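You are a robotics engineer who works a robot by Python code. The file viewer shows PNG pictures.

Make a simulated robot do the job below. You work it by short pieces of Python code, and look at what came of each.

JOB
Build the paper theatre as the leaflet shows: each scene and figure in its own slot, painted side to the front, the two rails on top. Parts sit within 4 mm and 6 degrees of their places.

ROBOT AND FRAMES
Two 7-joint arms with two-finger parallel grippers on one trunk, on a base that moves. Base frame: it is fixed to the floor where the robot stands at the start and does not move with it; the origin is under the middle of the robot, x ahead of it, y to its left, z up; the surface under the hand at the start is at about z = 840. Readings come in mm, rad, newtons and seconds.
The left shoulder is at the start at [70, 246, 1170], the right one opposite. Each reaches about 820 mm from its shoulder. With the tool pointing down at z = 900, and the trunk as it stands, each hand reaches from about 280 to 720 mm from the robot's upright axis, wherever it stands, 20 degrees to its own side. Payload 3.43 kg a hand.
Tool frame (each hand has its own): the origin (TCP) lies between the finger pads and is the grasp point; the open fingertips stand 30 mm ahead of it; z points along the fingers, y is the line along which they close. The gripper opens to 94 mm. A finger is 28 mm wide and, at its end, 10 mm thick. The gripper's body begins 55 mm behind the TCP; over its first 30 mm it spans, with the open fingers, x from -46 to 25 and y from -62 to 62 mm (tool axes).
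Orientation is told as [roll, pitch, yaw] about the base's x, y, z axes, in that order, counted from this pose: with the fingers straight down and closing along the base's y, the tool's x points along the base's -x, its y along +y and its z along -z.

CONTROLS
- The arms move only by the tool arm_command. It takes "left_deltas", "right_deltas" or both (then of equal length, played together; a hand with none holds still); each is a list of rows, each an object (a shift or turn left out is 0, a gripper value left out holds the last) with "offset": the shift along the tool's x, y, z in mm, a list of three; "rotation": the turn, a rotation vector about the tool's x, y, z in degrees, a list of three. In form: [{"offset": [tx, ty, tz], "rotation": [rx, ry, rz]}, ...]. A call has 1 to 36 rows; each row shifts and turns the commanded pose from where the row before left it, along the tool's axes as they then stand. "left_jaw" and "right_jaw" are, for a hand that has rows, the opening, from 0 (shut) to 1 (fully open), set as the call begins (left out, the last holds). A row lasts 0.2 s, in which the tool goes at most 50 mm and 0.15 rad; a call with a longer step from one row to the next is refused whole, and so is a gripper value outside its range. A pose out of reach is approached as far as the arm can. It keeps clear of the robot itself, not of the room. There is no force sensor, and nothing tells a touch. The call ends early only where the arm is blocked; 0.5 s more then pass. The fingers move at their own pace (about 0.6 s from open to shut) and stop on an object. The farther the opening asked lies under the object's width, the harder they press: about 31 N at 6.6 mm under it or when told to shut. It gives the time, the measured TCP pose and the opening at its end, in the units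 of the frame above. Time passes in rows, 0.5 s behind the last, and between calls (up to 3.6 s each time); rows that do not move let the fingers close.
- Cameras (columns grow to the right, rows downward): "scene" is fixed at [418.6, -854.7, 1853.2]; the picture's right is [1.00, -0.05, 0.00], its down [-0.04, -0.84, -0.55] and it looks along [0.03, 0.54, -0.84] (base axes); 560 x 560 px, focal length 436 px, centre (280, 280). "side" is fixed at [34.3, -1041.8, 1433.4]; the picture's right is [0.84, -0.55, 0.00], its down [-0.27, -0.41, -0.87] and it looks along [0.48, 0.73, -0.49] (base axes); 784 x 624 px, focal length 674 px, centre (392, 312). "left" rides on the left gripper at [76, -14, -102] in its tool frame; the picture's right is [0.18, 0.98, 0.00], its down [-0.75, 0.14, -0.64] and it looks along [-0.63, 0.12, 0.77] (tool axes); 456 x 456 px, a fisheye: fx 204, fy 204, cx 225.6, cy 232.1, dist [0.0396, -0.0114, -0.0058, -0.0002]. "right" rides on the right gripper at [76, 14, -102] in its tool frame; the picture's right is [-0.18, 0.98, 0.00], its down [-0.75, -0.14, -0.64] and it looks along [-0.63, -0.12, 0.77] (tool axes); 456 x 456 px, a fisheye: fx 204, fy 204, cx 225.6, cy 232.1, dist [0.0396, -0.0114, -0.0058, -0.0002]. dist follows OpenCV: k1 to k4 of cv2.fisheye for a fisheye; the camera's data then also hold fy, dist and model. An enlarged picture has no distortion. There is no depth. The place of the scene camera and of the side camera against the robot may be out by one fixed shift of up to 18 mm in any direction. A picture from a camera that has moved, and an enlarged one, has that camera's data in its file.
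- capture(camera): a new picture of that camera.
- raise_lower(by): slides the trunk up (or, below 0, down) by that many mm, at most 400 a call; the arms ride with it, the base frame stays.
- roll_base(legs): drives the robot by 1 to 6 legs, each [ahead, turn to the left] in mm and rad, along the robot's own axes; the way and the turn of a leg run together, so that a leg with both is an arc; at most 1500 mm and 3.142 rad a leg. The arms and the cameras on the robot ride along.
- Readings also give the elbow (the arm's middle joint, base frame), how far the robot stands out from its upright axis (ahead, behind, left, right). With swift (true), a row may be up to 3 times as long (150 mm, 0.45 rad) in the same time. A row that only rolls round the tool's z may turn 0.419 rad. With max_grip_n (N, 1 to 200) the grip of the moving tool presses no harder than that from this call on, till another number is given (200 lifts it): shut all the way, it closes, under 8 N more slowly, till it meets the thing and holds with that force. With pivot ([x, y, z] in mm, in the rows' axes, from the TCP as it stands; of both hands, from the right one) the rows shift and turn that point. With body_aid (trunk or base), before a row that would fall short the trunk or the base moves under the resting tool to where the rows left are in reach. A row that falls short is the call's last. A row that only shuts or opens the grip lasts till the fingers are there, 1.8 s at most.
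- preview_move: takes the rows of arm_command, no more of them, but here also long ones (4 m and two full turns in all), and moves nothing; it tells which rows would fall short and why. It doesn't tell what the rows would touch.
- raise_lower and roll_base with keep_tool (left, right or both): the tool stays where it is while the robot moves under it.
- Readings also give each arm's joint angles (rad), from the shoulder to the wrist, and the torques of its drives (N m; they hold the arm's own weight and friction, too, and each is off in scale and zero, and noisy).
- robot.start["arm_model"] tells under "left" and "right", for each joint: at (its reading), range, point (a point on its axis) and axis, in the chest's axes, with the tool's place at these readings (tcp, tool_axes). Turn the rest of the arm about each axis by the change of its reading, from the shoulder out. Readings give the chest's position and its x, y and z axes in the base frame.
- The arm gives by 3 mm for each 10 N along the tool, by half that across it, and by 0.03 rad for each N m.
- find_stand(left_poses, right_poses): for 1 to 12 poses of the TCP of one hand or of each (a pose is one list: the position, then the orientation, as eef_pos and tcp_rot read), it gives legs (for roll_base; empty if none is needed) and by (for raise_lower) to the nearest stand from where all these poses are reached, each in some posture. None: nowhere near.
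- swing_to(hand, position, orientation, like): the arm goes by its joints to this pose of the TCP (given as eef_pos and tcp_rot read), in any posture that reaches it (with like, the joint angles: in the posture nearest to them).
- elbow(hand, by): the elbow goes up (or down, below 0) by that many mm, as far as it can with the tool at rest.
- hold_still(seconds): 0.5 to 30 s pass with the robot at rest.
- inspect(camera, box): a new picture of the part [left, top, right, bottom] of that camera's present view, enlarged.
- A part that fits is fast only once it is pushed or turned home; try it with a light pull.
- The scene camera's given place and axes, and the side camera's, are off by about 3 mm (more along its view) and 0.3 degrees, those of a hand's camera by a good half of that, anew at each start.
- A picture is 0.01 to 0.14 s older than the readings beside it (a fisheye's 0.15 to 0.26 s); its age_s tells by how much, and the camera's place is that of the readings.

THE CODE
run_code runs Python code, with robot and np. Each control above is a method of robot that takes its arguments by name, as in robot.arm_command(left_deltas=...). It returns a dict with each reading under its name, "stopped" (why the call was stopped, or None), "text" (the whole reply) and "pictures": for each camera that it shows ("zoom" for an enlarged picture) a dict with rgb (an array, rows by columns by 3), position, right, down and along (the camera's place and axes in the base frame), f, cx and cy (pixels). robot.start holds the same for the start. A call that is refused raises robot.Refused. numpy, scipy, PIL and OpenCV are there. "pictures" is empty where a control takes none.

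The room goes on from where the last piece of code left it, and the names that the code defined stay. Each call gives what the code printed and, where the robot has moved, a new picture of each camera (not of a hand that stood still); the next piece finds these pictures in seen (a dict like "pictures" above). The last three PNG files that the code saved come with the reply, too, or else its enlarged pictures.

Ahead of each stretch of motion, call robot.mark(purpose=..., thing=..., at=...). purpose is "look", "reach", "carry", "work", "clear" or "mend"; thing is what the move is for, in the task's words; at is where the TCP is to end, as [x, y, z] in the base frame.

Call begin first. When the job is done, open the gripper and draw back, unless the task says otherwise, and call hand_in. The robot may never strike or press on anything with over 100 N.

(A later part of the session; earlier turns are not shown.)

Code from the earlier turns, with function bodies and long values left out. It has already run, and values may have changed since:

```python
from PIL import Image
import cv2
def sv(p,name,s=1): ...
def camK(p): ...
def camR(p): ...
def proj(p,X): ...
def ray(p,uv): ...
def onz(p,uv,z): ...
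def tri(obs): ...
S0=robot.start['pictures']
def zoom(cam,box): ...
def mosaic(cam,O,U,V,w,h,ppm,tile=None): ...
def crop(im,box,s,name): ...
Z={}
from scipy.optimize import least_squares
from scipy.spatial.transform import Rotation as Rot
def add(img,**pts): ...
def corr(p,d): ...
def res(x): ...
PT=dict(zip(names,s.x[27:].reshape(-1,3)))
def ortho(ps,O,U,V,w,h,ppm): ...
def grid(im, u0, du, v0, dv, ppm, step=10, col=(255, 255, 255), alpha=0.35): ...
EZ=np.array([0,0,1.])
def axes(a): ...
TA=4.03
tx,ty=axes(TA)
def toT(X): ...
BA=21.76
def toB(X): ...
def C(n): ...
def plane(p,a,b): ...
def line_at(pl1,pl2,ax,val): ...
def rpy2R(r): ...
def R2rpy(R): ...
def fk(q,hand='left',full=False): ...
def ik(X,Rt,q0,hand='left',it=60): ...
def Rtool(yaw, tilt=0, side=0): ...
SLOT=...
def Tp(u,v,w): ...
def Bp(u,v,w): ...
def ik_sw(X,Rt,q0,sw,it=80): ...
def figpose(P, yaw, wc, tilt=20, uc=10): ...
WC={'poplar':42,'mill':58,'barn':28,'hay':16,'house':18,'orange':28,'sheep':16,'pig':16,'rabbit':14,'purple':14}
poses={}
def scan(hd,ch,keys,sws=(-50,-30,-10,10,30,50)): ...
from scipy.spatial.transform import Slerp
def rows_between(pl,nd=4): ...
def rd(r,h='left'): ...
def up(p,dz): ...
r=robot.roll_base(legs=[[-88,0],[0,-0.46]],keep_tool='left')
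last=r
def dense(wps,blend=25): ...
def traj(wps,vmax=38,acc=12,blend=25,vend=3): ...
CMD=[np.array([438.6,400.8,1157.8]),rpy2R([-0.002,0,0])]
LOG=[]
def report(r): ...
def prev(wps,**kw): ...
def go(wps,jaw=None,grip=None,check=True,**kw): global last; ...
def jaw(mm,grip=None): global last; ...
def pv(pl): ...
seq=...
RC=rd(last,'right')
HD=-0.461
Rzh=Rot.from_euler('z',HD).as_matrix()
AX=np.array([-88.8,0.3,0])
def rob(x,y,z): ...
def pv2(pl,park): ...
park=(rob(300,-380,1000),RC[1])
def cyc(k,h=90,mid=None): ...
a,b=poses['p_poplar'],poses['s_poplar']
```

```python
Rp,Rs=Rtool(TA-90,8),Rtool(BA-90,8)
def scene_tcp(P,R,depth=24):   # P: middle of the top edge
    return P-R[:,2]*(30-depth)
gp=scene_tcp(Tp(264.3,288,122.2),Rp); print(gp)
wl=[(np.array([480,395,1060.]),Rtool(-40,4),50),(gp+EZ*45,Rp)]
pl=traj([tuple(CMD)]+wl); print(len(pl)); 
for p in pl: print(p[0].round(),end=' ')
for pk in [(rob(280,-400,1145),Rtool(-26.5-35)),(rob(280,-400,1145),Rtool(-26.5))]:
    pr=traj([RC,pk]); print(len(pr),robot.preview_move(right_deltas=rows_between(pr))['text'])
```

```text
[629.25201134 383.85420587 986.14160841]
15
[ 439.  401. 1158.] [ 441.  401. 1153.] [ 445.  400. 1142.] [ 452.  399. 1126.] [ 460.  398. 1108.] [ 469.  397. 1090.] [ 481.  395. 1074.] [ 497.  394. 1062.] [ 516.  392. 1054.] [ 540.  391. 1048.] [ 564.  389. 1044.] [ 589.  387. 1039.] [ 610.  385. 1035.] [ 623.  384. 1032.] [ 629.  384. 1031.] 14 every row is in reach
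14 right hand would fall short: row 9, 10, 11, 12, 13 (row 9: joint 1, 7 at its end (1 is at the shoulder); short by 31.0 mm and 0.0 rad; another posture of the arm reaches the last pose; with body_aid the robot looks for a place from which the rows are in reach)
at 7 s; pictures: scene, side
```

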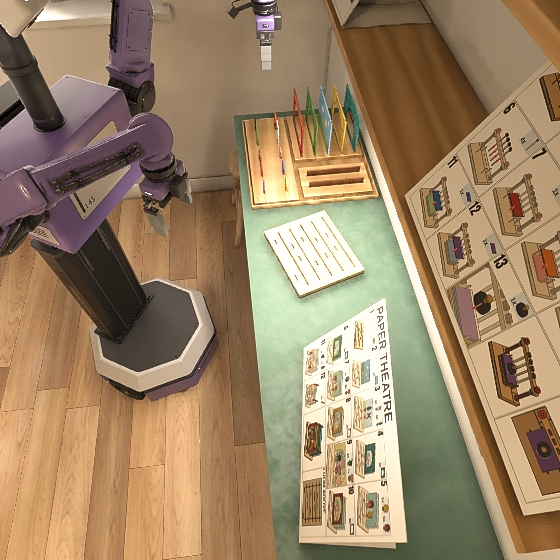

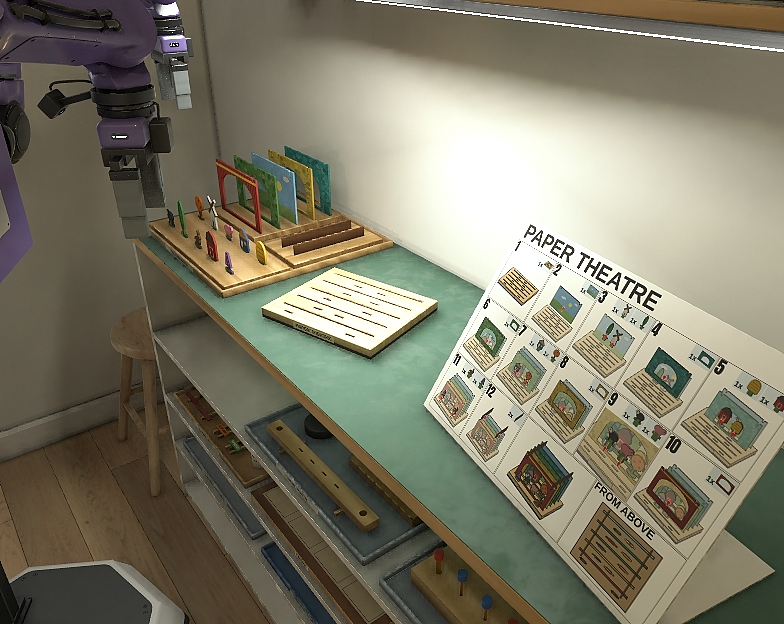

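```python
wl=[(np.array([462,396,1042.]),Rtool(-40,4),55),(gp+EZ*42,Rp)]
pl=traj([tuple(CMD)]+wl); pr=traj([RC,(rob(280,-400,1145),Rtool(-26.5-35))])
L=rows_between(pl); Rr=rows_between(pr); n=max(len(L),len(Rr)); L+=[{'offset':[0,0,0]}]*(n-len(L)); Rr+=[{'offset':[0,0,0]}]*(n-len(Rr))
print(robot.preview_move(left_deltas=L,right_deltas=Rr)['text'])
robot.mark(purpose='reach',thing='blue back scene',at=list(gp))
last=robot.arm_command(left_deltas=L,right_deltas=Rr,left_jaw=28/94.2); CMD[0],CMD[1]=pl[-1]; report(last); print(last['text'])
```

```text
every row is in reach
t 11.1 stopped None | pos [ 628.5  381.1 1028. ] read-cmd [-0.8 -2.8 -0.1] [-0.13 -0.12 -0.07] gap 27.8 
 q [2.34, 0.707, -0.503, 0.902, 0.527, -1.513, -1.468] tau [12.75, -10.14, 0.68, -7.9, 0.19, 0.01, -0.12] elbow [323.1, 292.2, 1301.1] chest z 1172.3
clock: 11.1
left_eef_pos: [628.5, 381.1, 1028.0]
left_tcp_rot: [0.002, -0.142, -1.502]
left_finger_gap: 27.8
left_joint angles: [2.34, 0.707, -0.503, 0.902, 0.527, -1.513, -1.468]
left_joint torques: [12.75, -10.14, 0.68, -7.9, 0.19, 0.01, -0.12]
left_elbow: [323.1, 292.2, 1301.1]
right_eef_pos: [-13.7, -482.9, 1145.9]
right_tcp_rot: [-0.003, 0.002, -1.073]
right_finger_gap: 94.2
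right_joint angles: [1.386, 1.906, 2.311, 2.309, 1.026, 2.513, -3.012]
right_joint torques: [2.98, 1.92, 5.66, -2.28, -0.02, 0.18, 0.05]
right_elbow: [-323.3, -468.9, 1203.4]
left joints allow a turn about the tool's z of: [1.92, -4.538]
right joints allow a turn about the tool's z of: [6.109, 0.0]
trunk travel left (down, up): [-750.0, 90.0]
robot x, y, heading: [-94.2, -0.8, -0.459]
stands out: [523.0, 272.0, 759.0, 599.0]
chest position: [-88.7, -0.4, 1172.3]
chest axes: [[0.8958, -0.4444, -0.0003], [0.4444, 0.8958, -0.0002], [0.0003, 0.0, 1.0]]
at 11 s; pictures: scene, right, left, side
```

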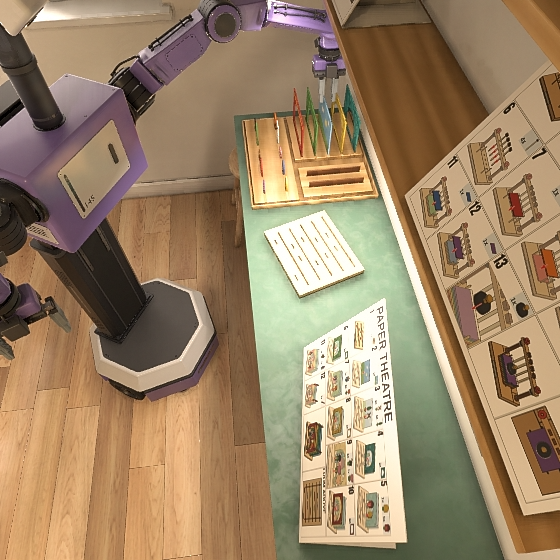

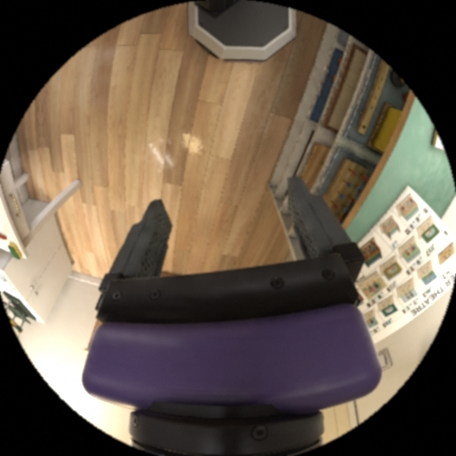

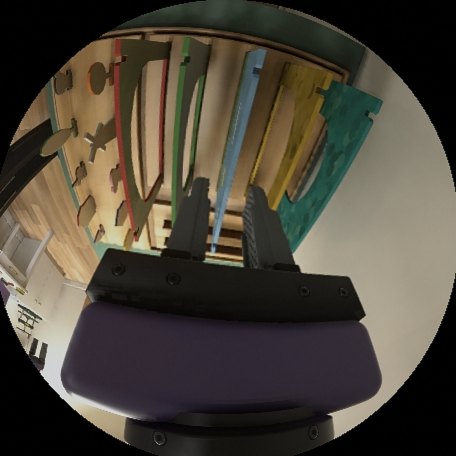

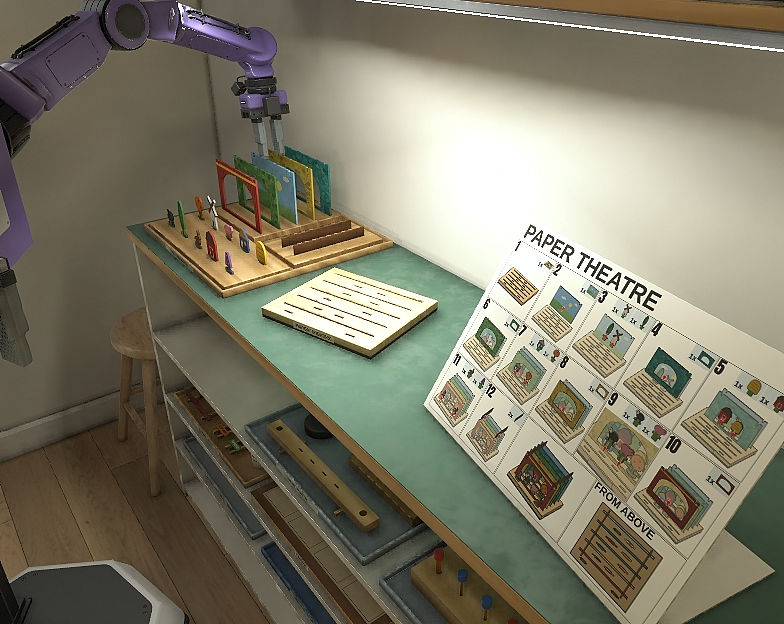

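```python
def camtcp(p):
    X,R=rd(last); return p['position']-R@np.array([76,-14,-102.])
print(camtcp(seen['left']),{a:b for a,b in seen['left'].items() if a!='rgb'})
X,R=rd(last); print(R.T@(seen['left']['position']-X), camR(seen['left'])@R)
Xs,Rs_=rd(robot.start); print(Rs_.T@(S0['left']['position']-Xs), camR(S0['left'])@Rs_)
Z['c_g1']=zoom('scene',[282,22,376,116]); sv(Z['c_g1'],'a.png',2)
Z['s_g1']=zoom('side',[180,15,370,170]); sv(Z['s_g1'],'b.png',1.6)
Z['l_g1']=zoom('left',[100,30,390,320]); sv(Z['l_g1'],'c.png',2.4)
```

```text
[ 628.33422846  382.32208316 1028.51032551] {'position': array([ 608. ,  470.8, 1118.7]), 'right': array([ 0.9683,  0.2484, -0.0264]), 'down': array([ 0.1856, -0.6449,  0.7414]), 'along': array([ 0.1671, -0.7228, -0.6706]), 'f': 204.0, 'cx': 225.6, 'cy': 232.1, 'fy': 204.0, 'dist': array([ 0.0396, -0.0114, -0.0058, -0.0002]), 'model': 'fisheye', 'age_s': 0.221}
[  77.14597888  -14.08001202 -102.67950723] [[ 0.18316138  0.98308205  0.00244944]
 [-0.75445432  0.14211107 -0.64079673]
 [-0.63029805  0.11548266  0.76775955]]
[  78.20176093  -15.10171433 -101.70679825] [[ 1.84199908e-01  9.82799693e-01 -7.98599959e-04]
 [-7.53758623e-01  1.40758175e-01 -6.41895158e-01]
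 [-6.30767185e-01  1.18866810e-01  7.66751133e-01]]
at 11 s; pictures: a.png, b.png, c.png
```

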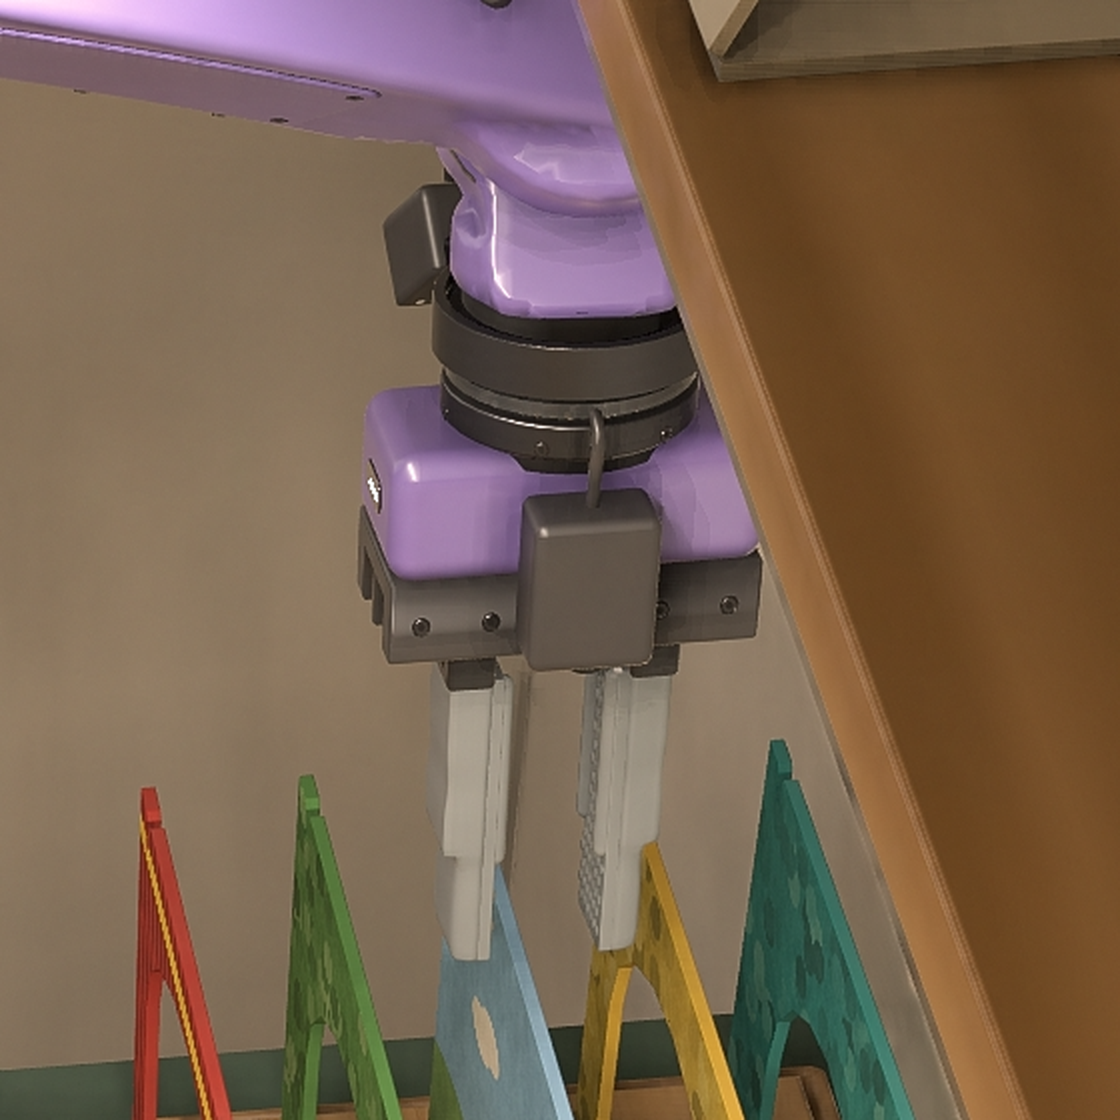

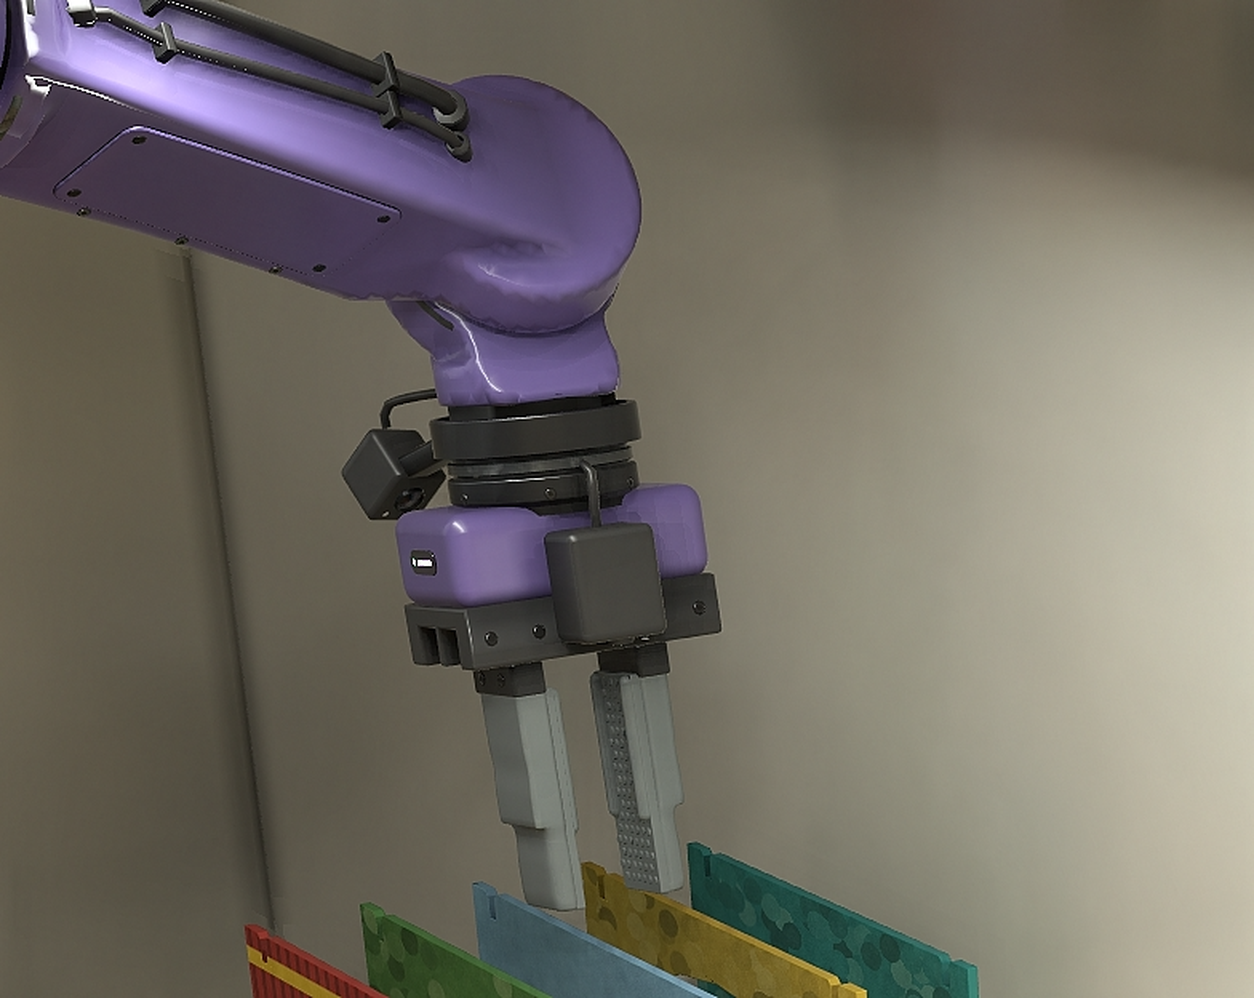

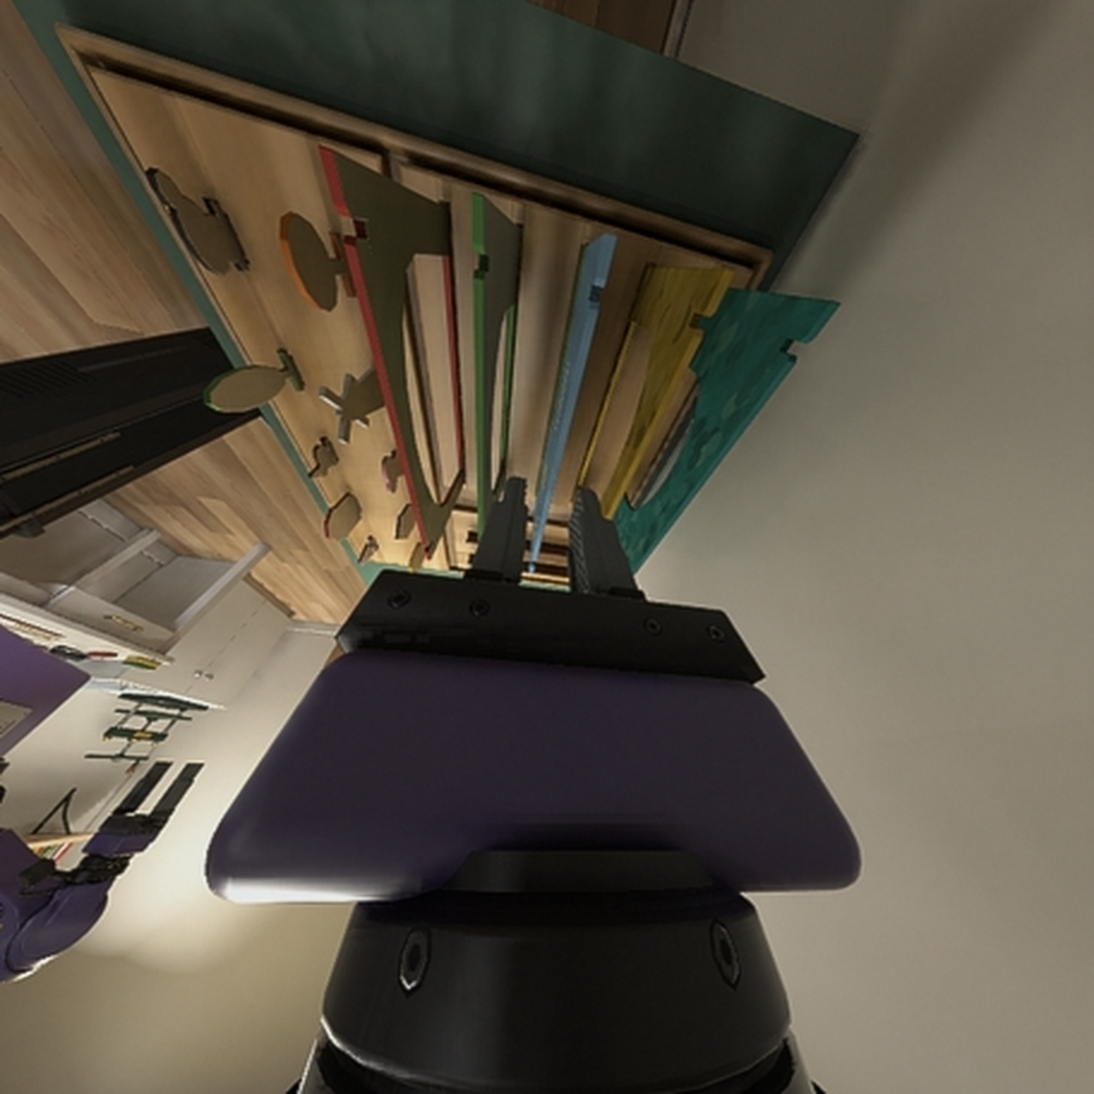

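```python
cg,sg=C('c_g1'),C('s_g1')
X,R=rd(last)
for n,a_,b_ in [('tip near',(490,959),(585,908)),('tip far',(599,951),(648,892)),('screw1',(421,626),(490,638)),('screw2',(490,621),(539,631)),('screw4',(728,605),(699,607)),('railc1',(392,663),(471,669)),('railc2',(754,636),(720,631))]:
    P,e=tri([(cg,np.array(a_)/2),(sg,np.array(b_)/1.6)]); print(n,toT(P).round(1),np.round(e,1),'tool(read)',(R.T@(P-X)).round(1),'tool(cmd)',(CMD[1].T@(P-CMD[0])).round(1))
Z['l_g2']=zoom('left',[105,25,290,210]); sv(Z['l_g2'],'a.png',2.6)
Z['l_g3']=zoom('left',[235,25,390,180]); sv(Z['l_g3'],'b.png',2.6)
Z['l_g4']=zoom('left',[160,165,300,285]); sv(Z['l_g4'],'c.png',2.6)
```

```text
tip near [249.7 271.2 142.2] [0.2 0.2] tool(read) [-10.9 -13.7  29.6] tool(cmd) [-13.6 -14.6  30.1]
tip far [278.5 275.  141.1] [2.3 2.3] tool(read) [-6.9 15.1 30.2] tool(cmd) [-9.6 14.2 30.7]
screw1 [224.7 272.6 237.9] [0.2 0.2] tool(read) [-23.1 -38.5 -65.3] tool(cmd) [-25.5 -39.6 -64.8]
screw2 [242.4 272.1 238. ] [0. 0.] tool(read) [-23.6 -20.8 -65.3] tool(cmd) [-26.  -21.9 -64.8]
screw4 [303.2 271.7 237.8] [0. 0.] tool(read) [-23.8  40.  -65.1] tool(cmd) [-26.3  38.9 -64.7]
railc1 [217.7 273.7 228.2] [0.8 0.8] tool(read) [-20.7 -45.6 -55.9] tool(cmd) [-23.1 -46.6 -55.3]
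railc2 [311.1 272.6 228.5] [0.1 0.1] tool(read) [-21.6  47.9 -55.9] tool(cmd) [-24.2  46.8 -55.5]
at 11 s; pictures: a.png, b.png, c.png
```

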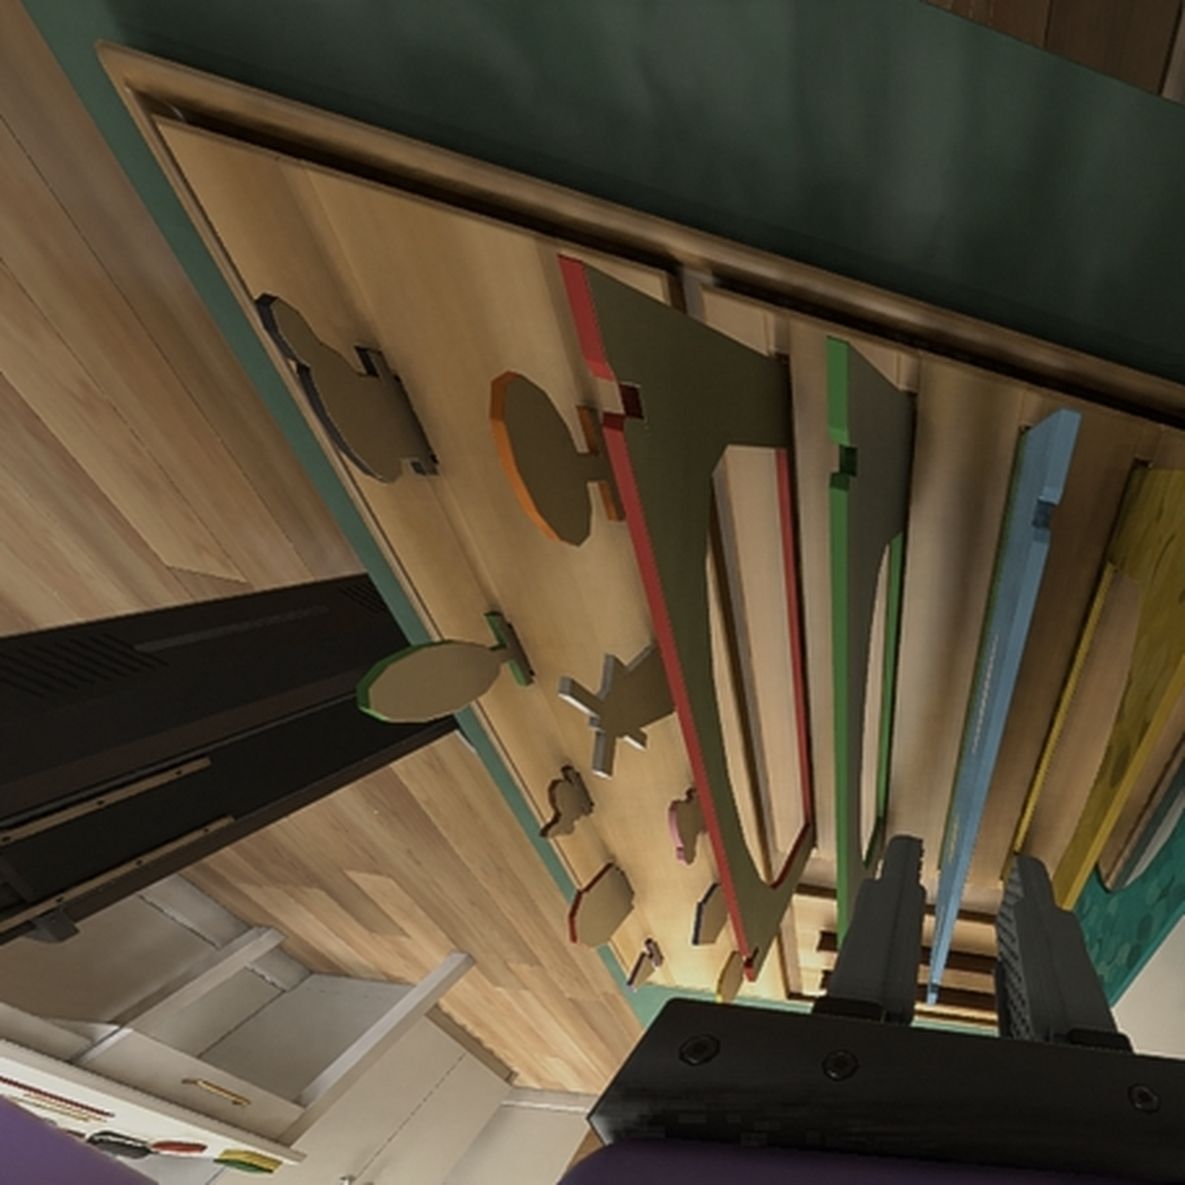

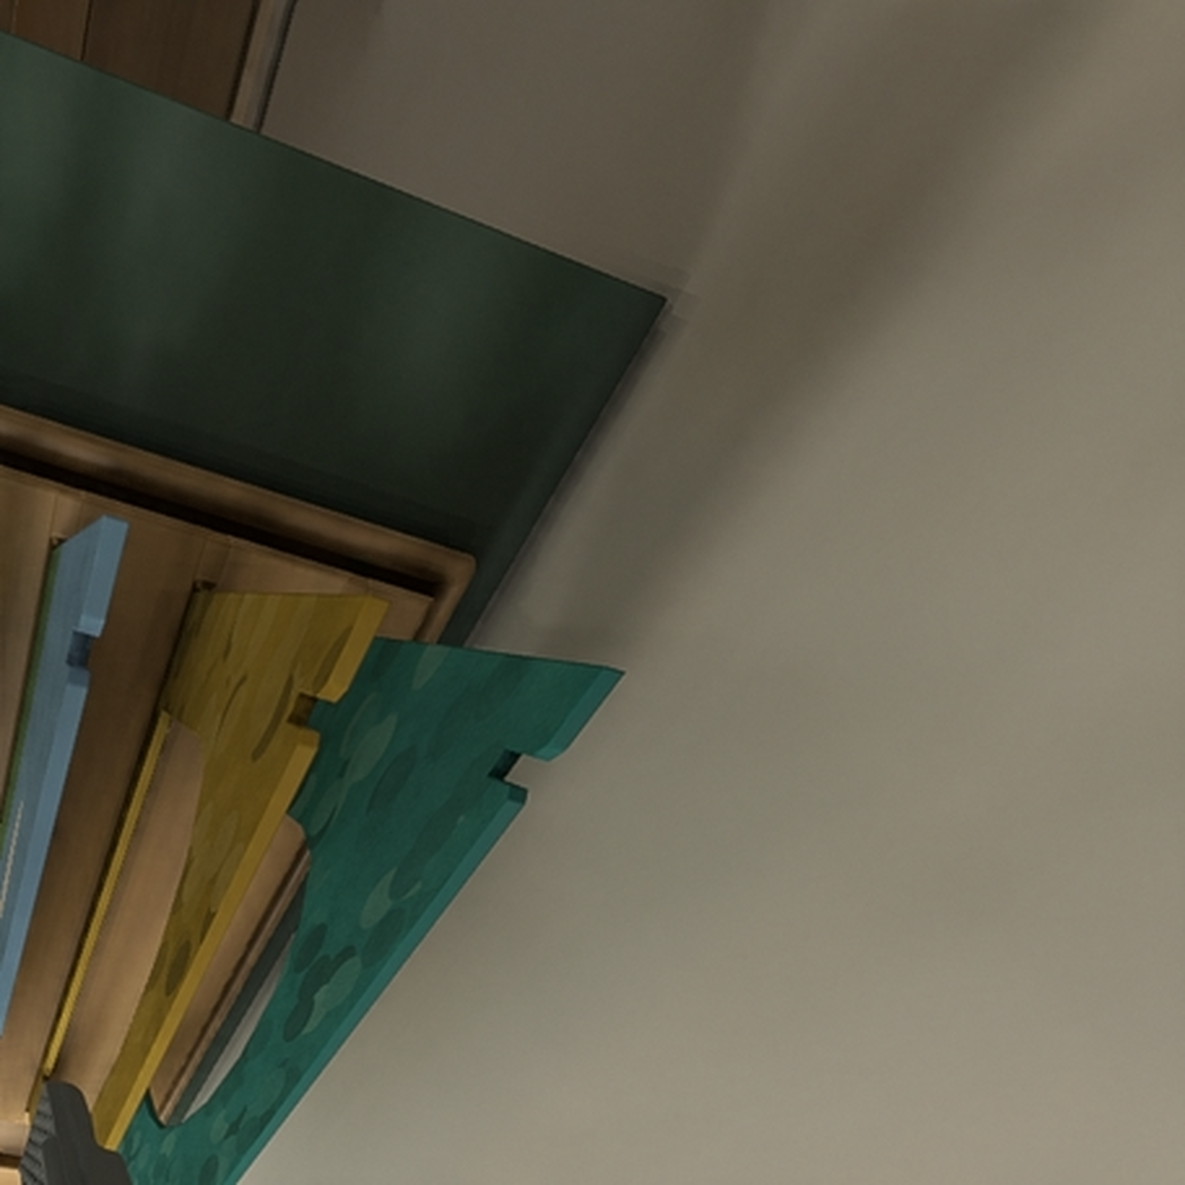

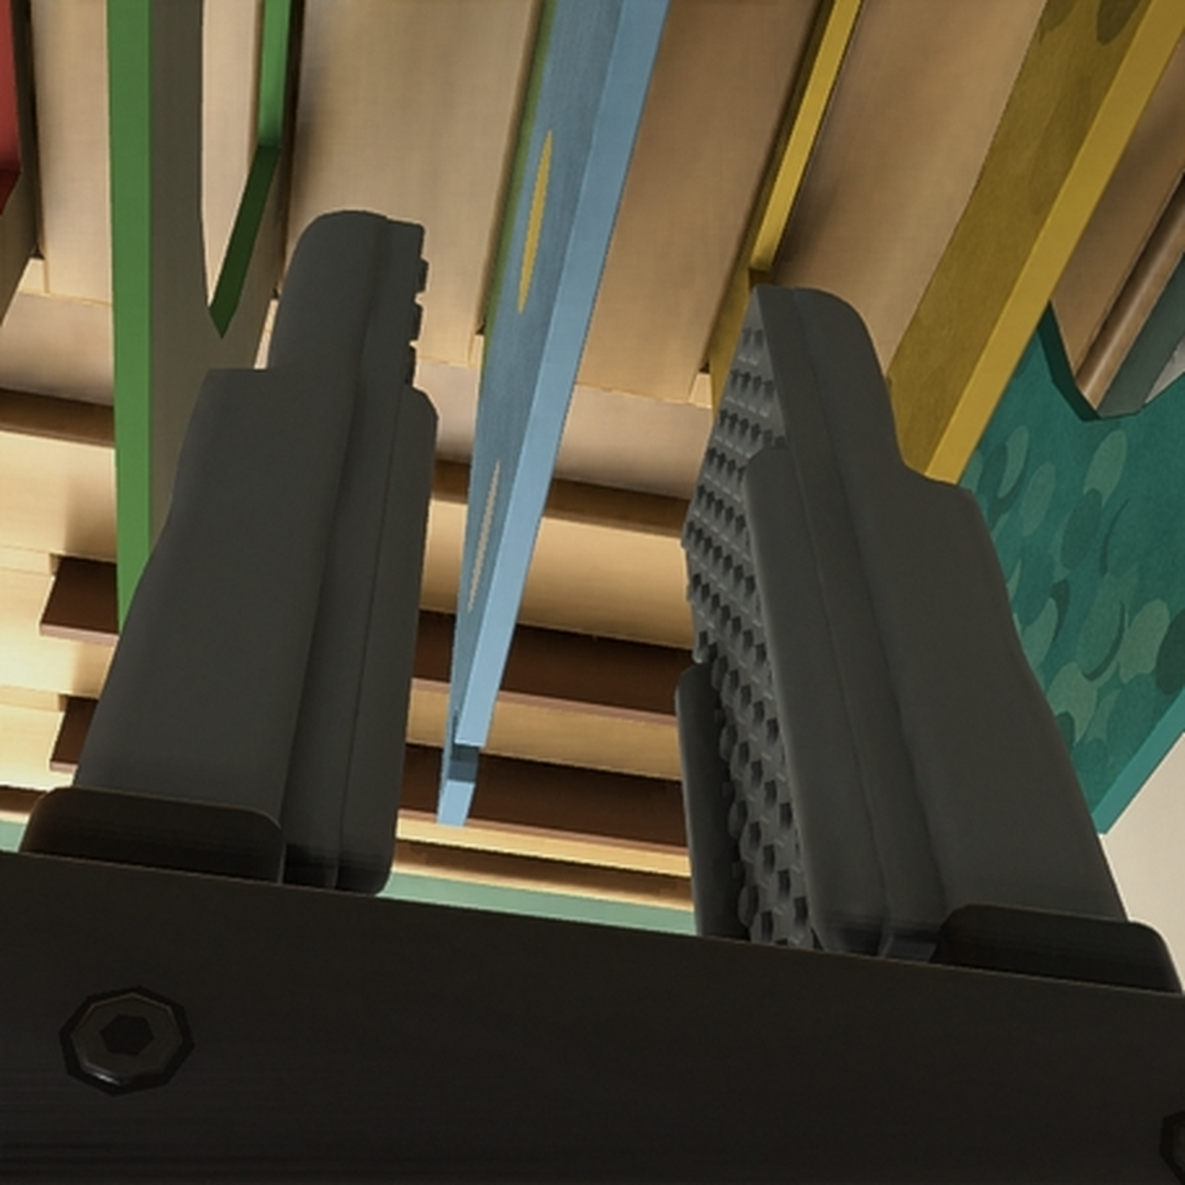

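```python
ob=[('l_g2','redLf',(558,254)),('l_g2','redLb',(581,262)),('l_g2','grnLf',(827,336)),('l_g2','grnLb',(848,343)),('l_g2','bluLf',(1060,408)),('l_g2','bluLb',(1080,414)),('l_g2','frFL',(155,117)),
('l_g3','yelLf',(366,594)),('l_g3','yelLb',(389,601)),('l_g3','teaLf',(603,667)),('l_g3','teaLb',(625,673)),('l_g4','bluRf',(437,823)),('l_g4','bluRb',(464,827))]
f=lambda d: np.concatenate([proj(corr(Z[i],d),PT[n])[0]-np.array(uv)/2.6 for i,n,uv in ob])
s=least_squares(f,np.zeros(6),x_scale='jac'); print(s.x[:3].round(2),np.degrees(s.x[3:]).round(2),s.fun.round(1))
pc=corr(Z['l_g2'],s.x)
Xt=CMD[0]+CMD[1]@np.array([0.2,-0.2,0.2])
HE_p=CMD[1].T@(pc['position']-Xt); HE_R=camR(pc)@CMD[1]; print(HE_p,HE_R)
print('nominal cam vs cmd',CMD[1].T@(seen['left']['position']-CMD[0]),camR(seen['left'])@CMD[1])
robot.mark(purpose='reach',thing='blue back scene',at=list(gp))
go([(gp,Rp)],vmax=20)
robot.mark(purpose='reach',thing='blue back scene',at=list(gp))
jaw(0,grip=30)
sv(zoom('left',[150,30,310,290]),'a.png',2.2)
```

```text
[-1.24  1.87 -0.25] [-0.27  0.21  0.26] [ 0.5  2.7  0.8 -0.2 -0.8  1.   0.5 -1.3  0.3  0.1  1.1 -1.6 -0.3 -0.6
 -0.6  1.2  0.6 -0.4  0.2 -0.8  0.2 -1.1 -1.5  0.6 -0.5 -0.2]
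[  76.53247898  -15.99002357 -102.18481737] [[ 0.18655915  0.98243257  0.00513187]
 [-0.74956189  0.14566063 -0.6457223 ]
 [-0.63512073  0.11658011  0.76360811]]
nominal cam vs cmd [  74.76249086  -15.0890184  -101.95554362] [[ 0.18165986  0.98336302  0.00112882]
 [-0.75314455  0.13981829 -0.6428386 ]
 [-0.63229577  0.11588932  0.76605374]]
4 rows t 12.5 stopped None | pos [628.6 382.4 986.2] read-cmd [-0.7 -1.5  0.1] [-0.01 -0.17 -0.06] gap 27.8 
 q [2.264, 0.733, -0.466, 0.916, 0.508, -1.412, -1.522] tau [12.32, -8.6, 0.55, -7.99, 0.27, 0.1, -0.07] elbow [329.5, 292.5, 1283.8] chest z 1172.3
t 13.1 stopped None | pos [628.6 382.3 986.7] read-cmd [-0.7 -1.6  0.6] [-0.01 -0.17 -0.06] gap 3.3 
 q [2.264, 0.733, -0.466, 0.916, 0.508, -1.414, -1.522] tau [12.82, -9.3, 0.18, -7.01, 0.13, 0.02, -0.02] elbow [329.5, 292.5, 1283.8] chest z 1172.3
at 13 s; pictures: scene, left, side, a.png
```

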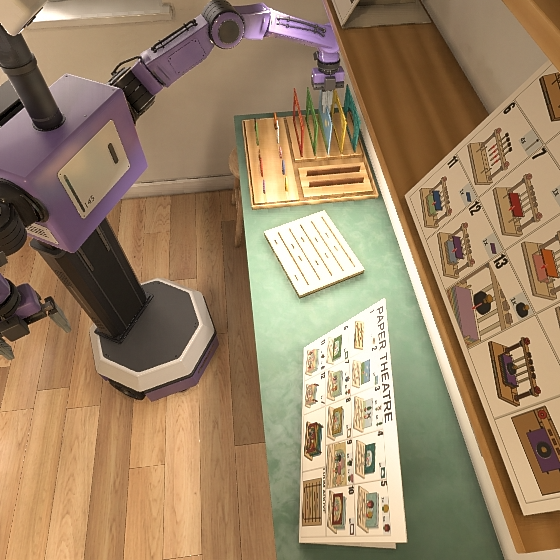

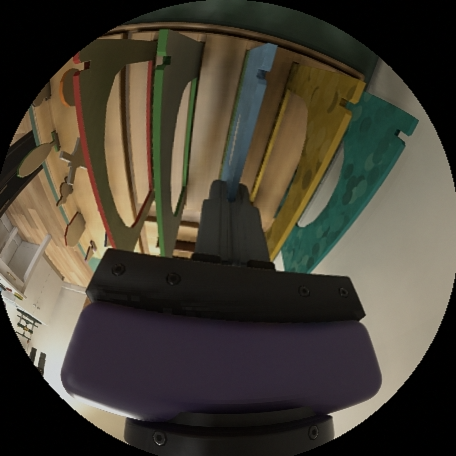

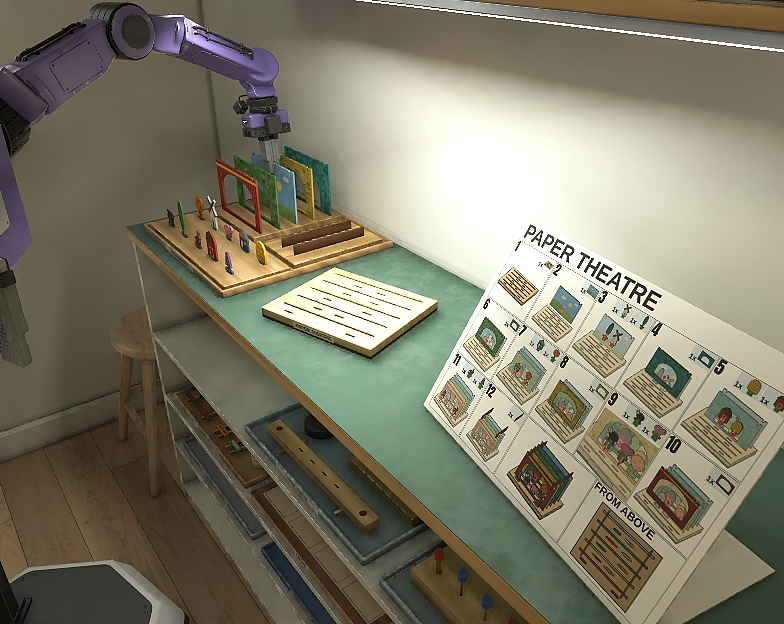

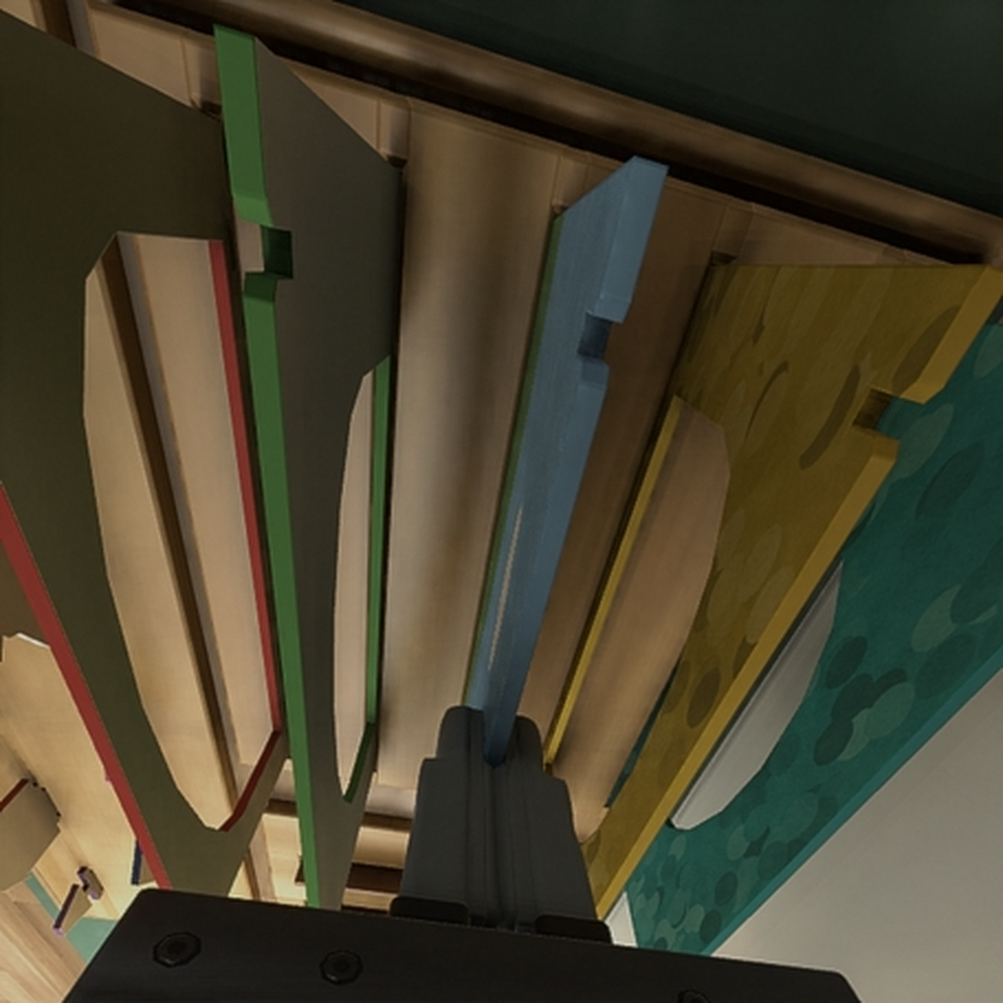

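```python
U0=0.35
sp=scene_tcp(Bp(80+U0,0,122.2),Rs)
robot.mark(purpose='carry',thing='blue back scene',at=list(sp))
go([(gp+EZ*18,Rp,0,14),(gp+EZ*47,Rp,14),(gp+EZ*47-ty*215,Rp,30),(sp+EZ*42,Rs,18),(sp+EZ*20,Rs,0,15)])
Z['c_h']=zoom('scene',[290,160,400,290]); sv(Z['c_h'],'a.png',2)
Z['s_h']=zoom('side',[325,185,470,320]); sv(Z['s_h'],'b.png',1.6)
```

```text
20 rows t 17.6 stopped None | pos [ 623.6  -83.  1008.1] read-cmd [-0.3 -1.   0.7] [ 0.04  0.32 -0.27] gap 3.3 
 q [2.098, -0.07, -0.183, 0.913, 0.693, -1.316, -0.518] tau [18.93, 0.81, -1.12, -8.53, 0.25, 0.01, -0.04] elbow [312.0, 59.9, 1290.4] chest z 1170.1
at 18 s; pictures: scene, left, side, a.png, b.png
```

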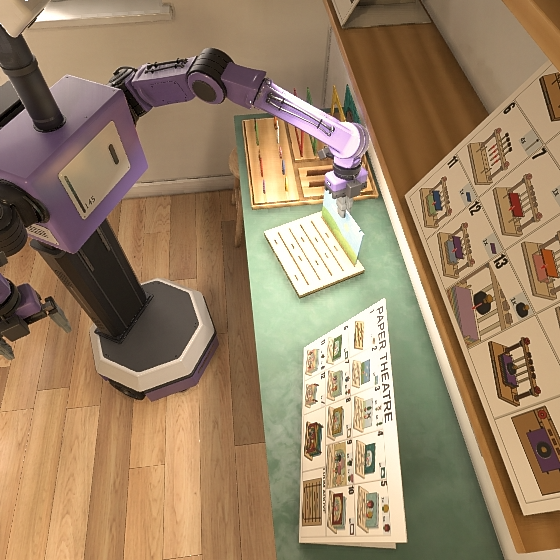

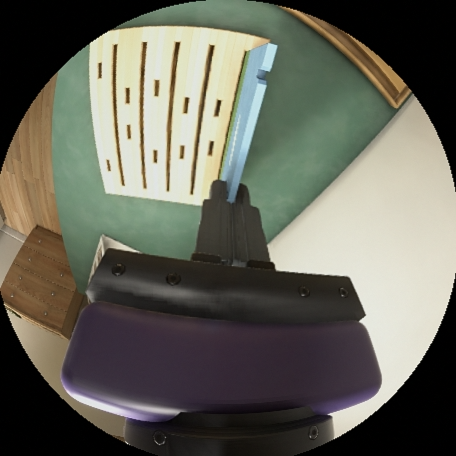

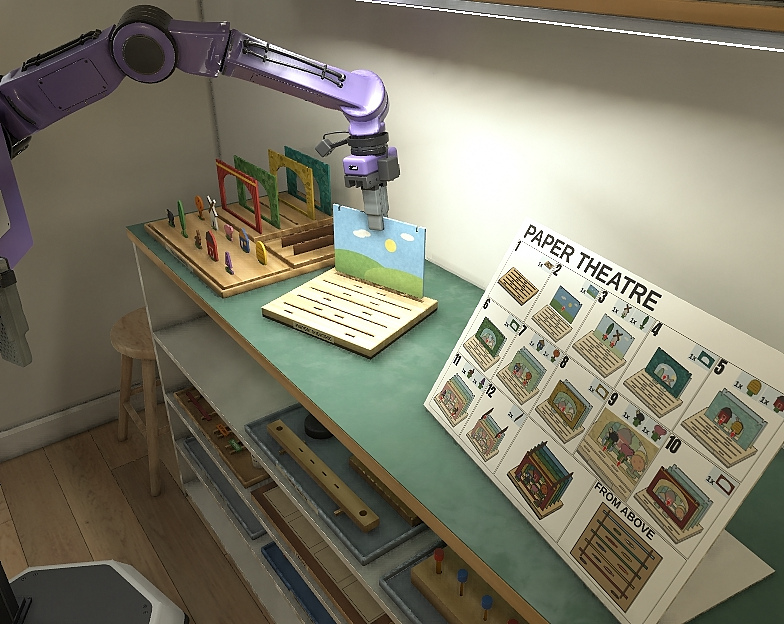

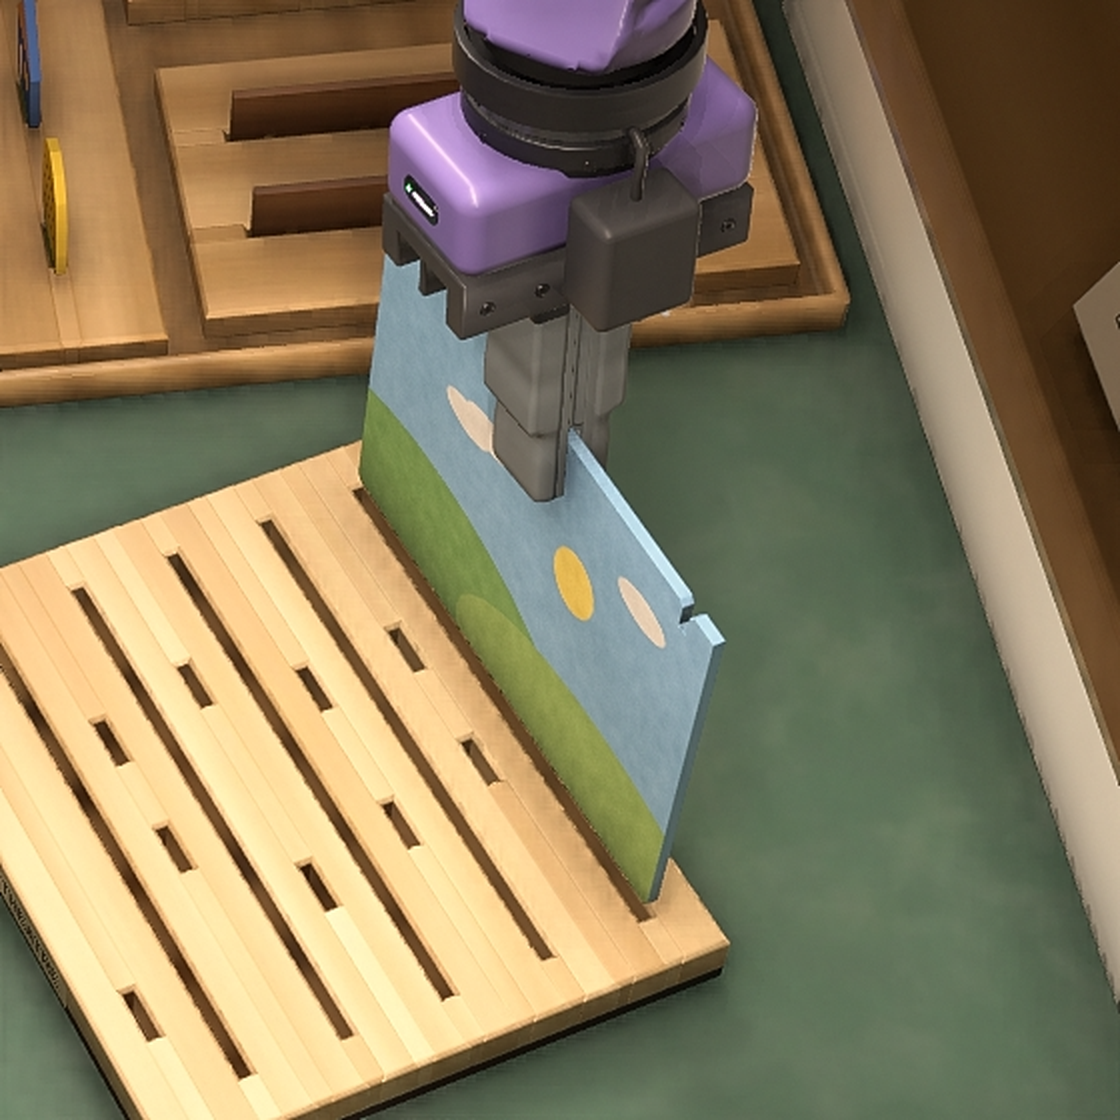

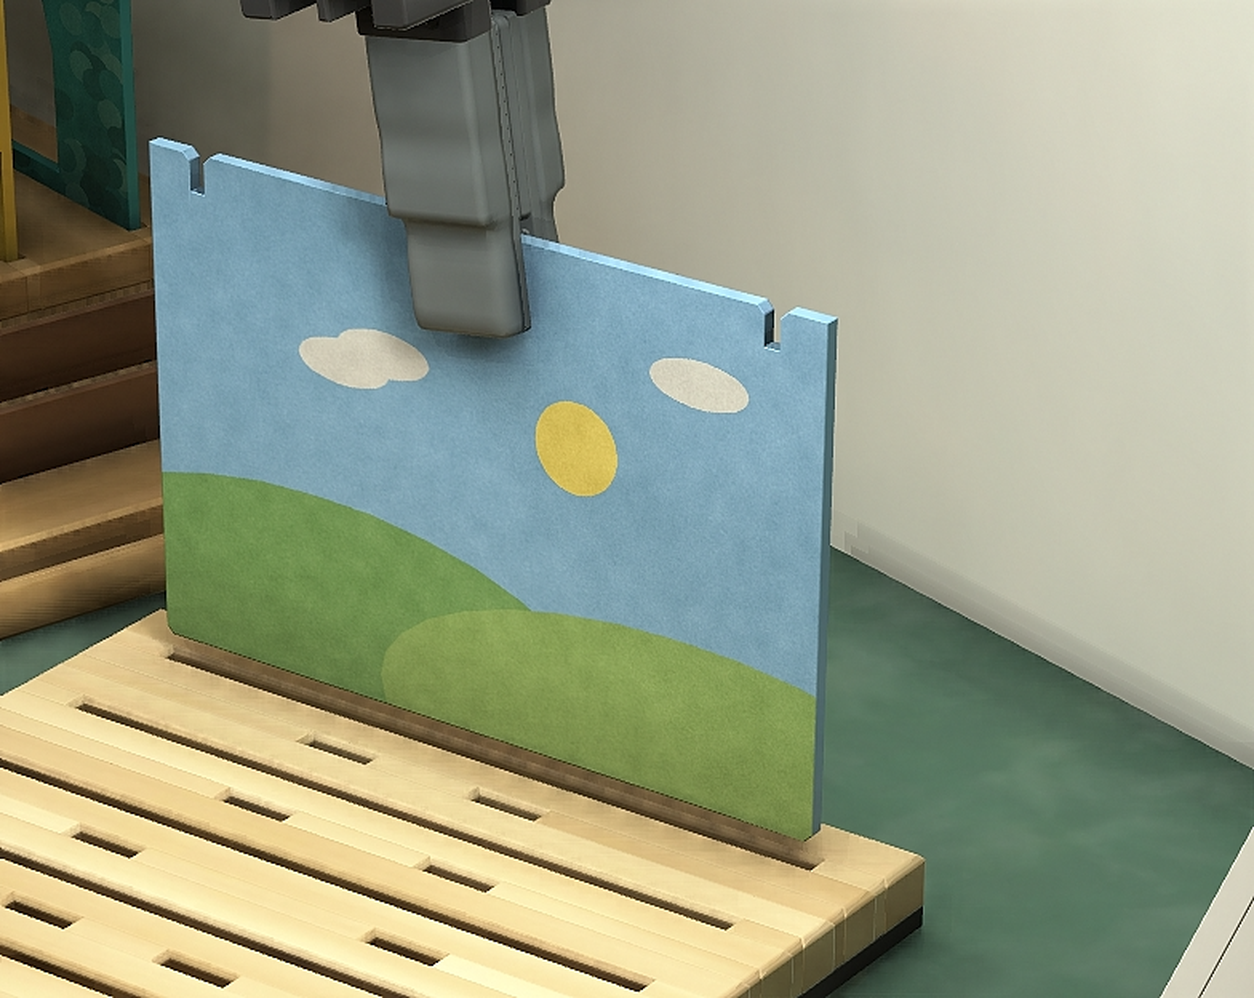

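```python
def tris(cn,sn,pts,frame=None,sc=2,ss=1.6):
    out={}
    for n,(a_,b_) in pts.items():
        P,e=tri([(C(cn),np.array(a_)/sc),(C(sn),np.array(b_)/ss)]); out[n]=P; print(n,(frame or toB)(P).round(2),round(e[0],2))
    return out
tris('c_h','s_h',{'TRf':((712,646),(830,321)),'TRb':((725,640),(838,317)),'BRf':((650,899),(813,834)),'BLf':((359,471),(167,622)),'plateBR':((730,942),(924,861)),'notch':((681,624),(764,351))})
def lcam(p,pose=None):
    X,R=pose or CMD; q=dict(p); q['position']=X+R@HE_p; M=HE_R@R.T; q['right'],q['down'],q['along']=M; return q
def draw(p,segs,s=2,col=(255,0,255)):
    im=np.array(Image.fromarray(p['rgb']).resize((int(p['rgb'].shape[1]*s),int(p['rgb'].shape[0]*s)),Image.LANCZOS))
    for sg in segs:
        sg=np.array(sg,float); P=np.concatenate([np.linspace(a,b,12) for a,b in zip(sg[:-1],sg[1:])])
        q=(proj(p,P)*s-0.5)*16
        cv2.polylines(im,[q.astype(np.int32)],False,col,1,cv2.LINE_AA,4)
    return im
def rect(F,u,v,du,dv,w=0): return [F(u-du,v-dv,w),F(u+du,v-dv,w),F(u+du,v+dv,w),F(u-du,v+dv,w),F(u-du,v-dv,w)]
def slots(): return [rect(Bp,u+U0,v,3.6,103 if v==0 else 11.9) for u,v in SLOT.values()]+[rect(Bp,0,0,100,120)]
Z['l_h']=zoom('left',[85,20,285,220]); sv(draw(lcam(Z['l_h']),slots(),2.8),'a.png')
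Z['l_h2']=zoom('left',[205,25,290,110]); sv(Z['l_h2'],'b.png',2.4)
```

```text
TRf [  78.2  -102.8   142.22] 0.23
TRb [  83.3  -101.75  141.23] 0.17
BRf [ 81.39 -99.22   7.96] 0.31
BLf [79.11 99.96 10.39] 0.13
plateBR [ 101.08 -118.96   -2.02] 0.13
notch [ 81.28 -83.2  129.13] 0.04
at 18 s; pictures: a.png, b.png
```

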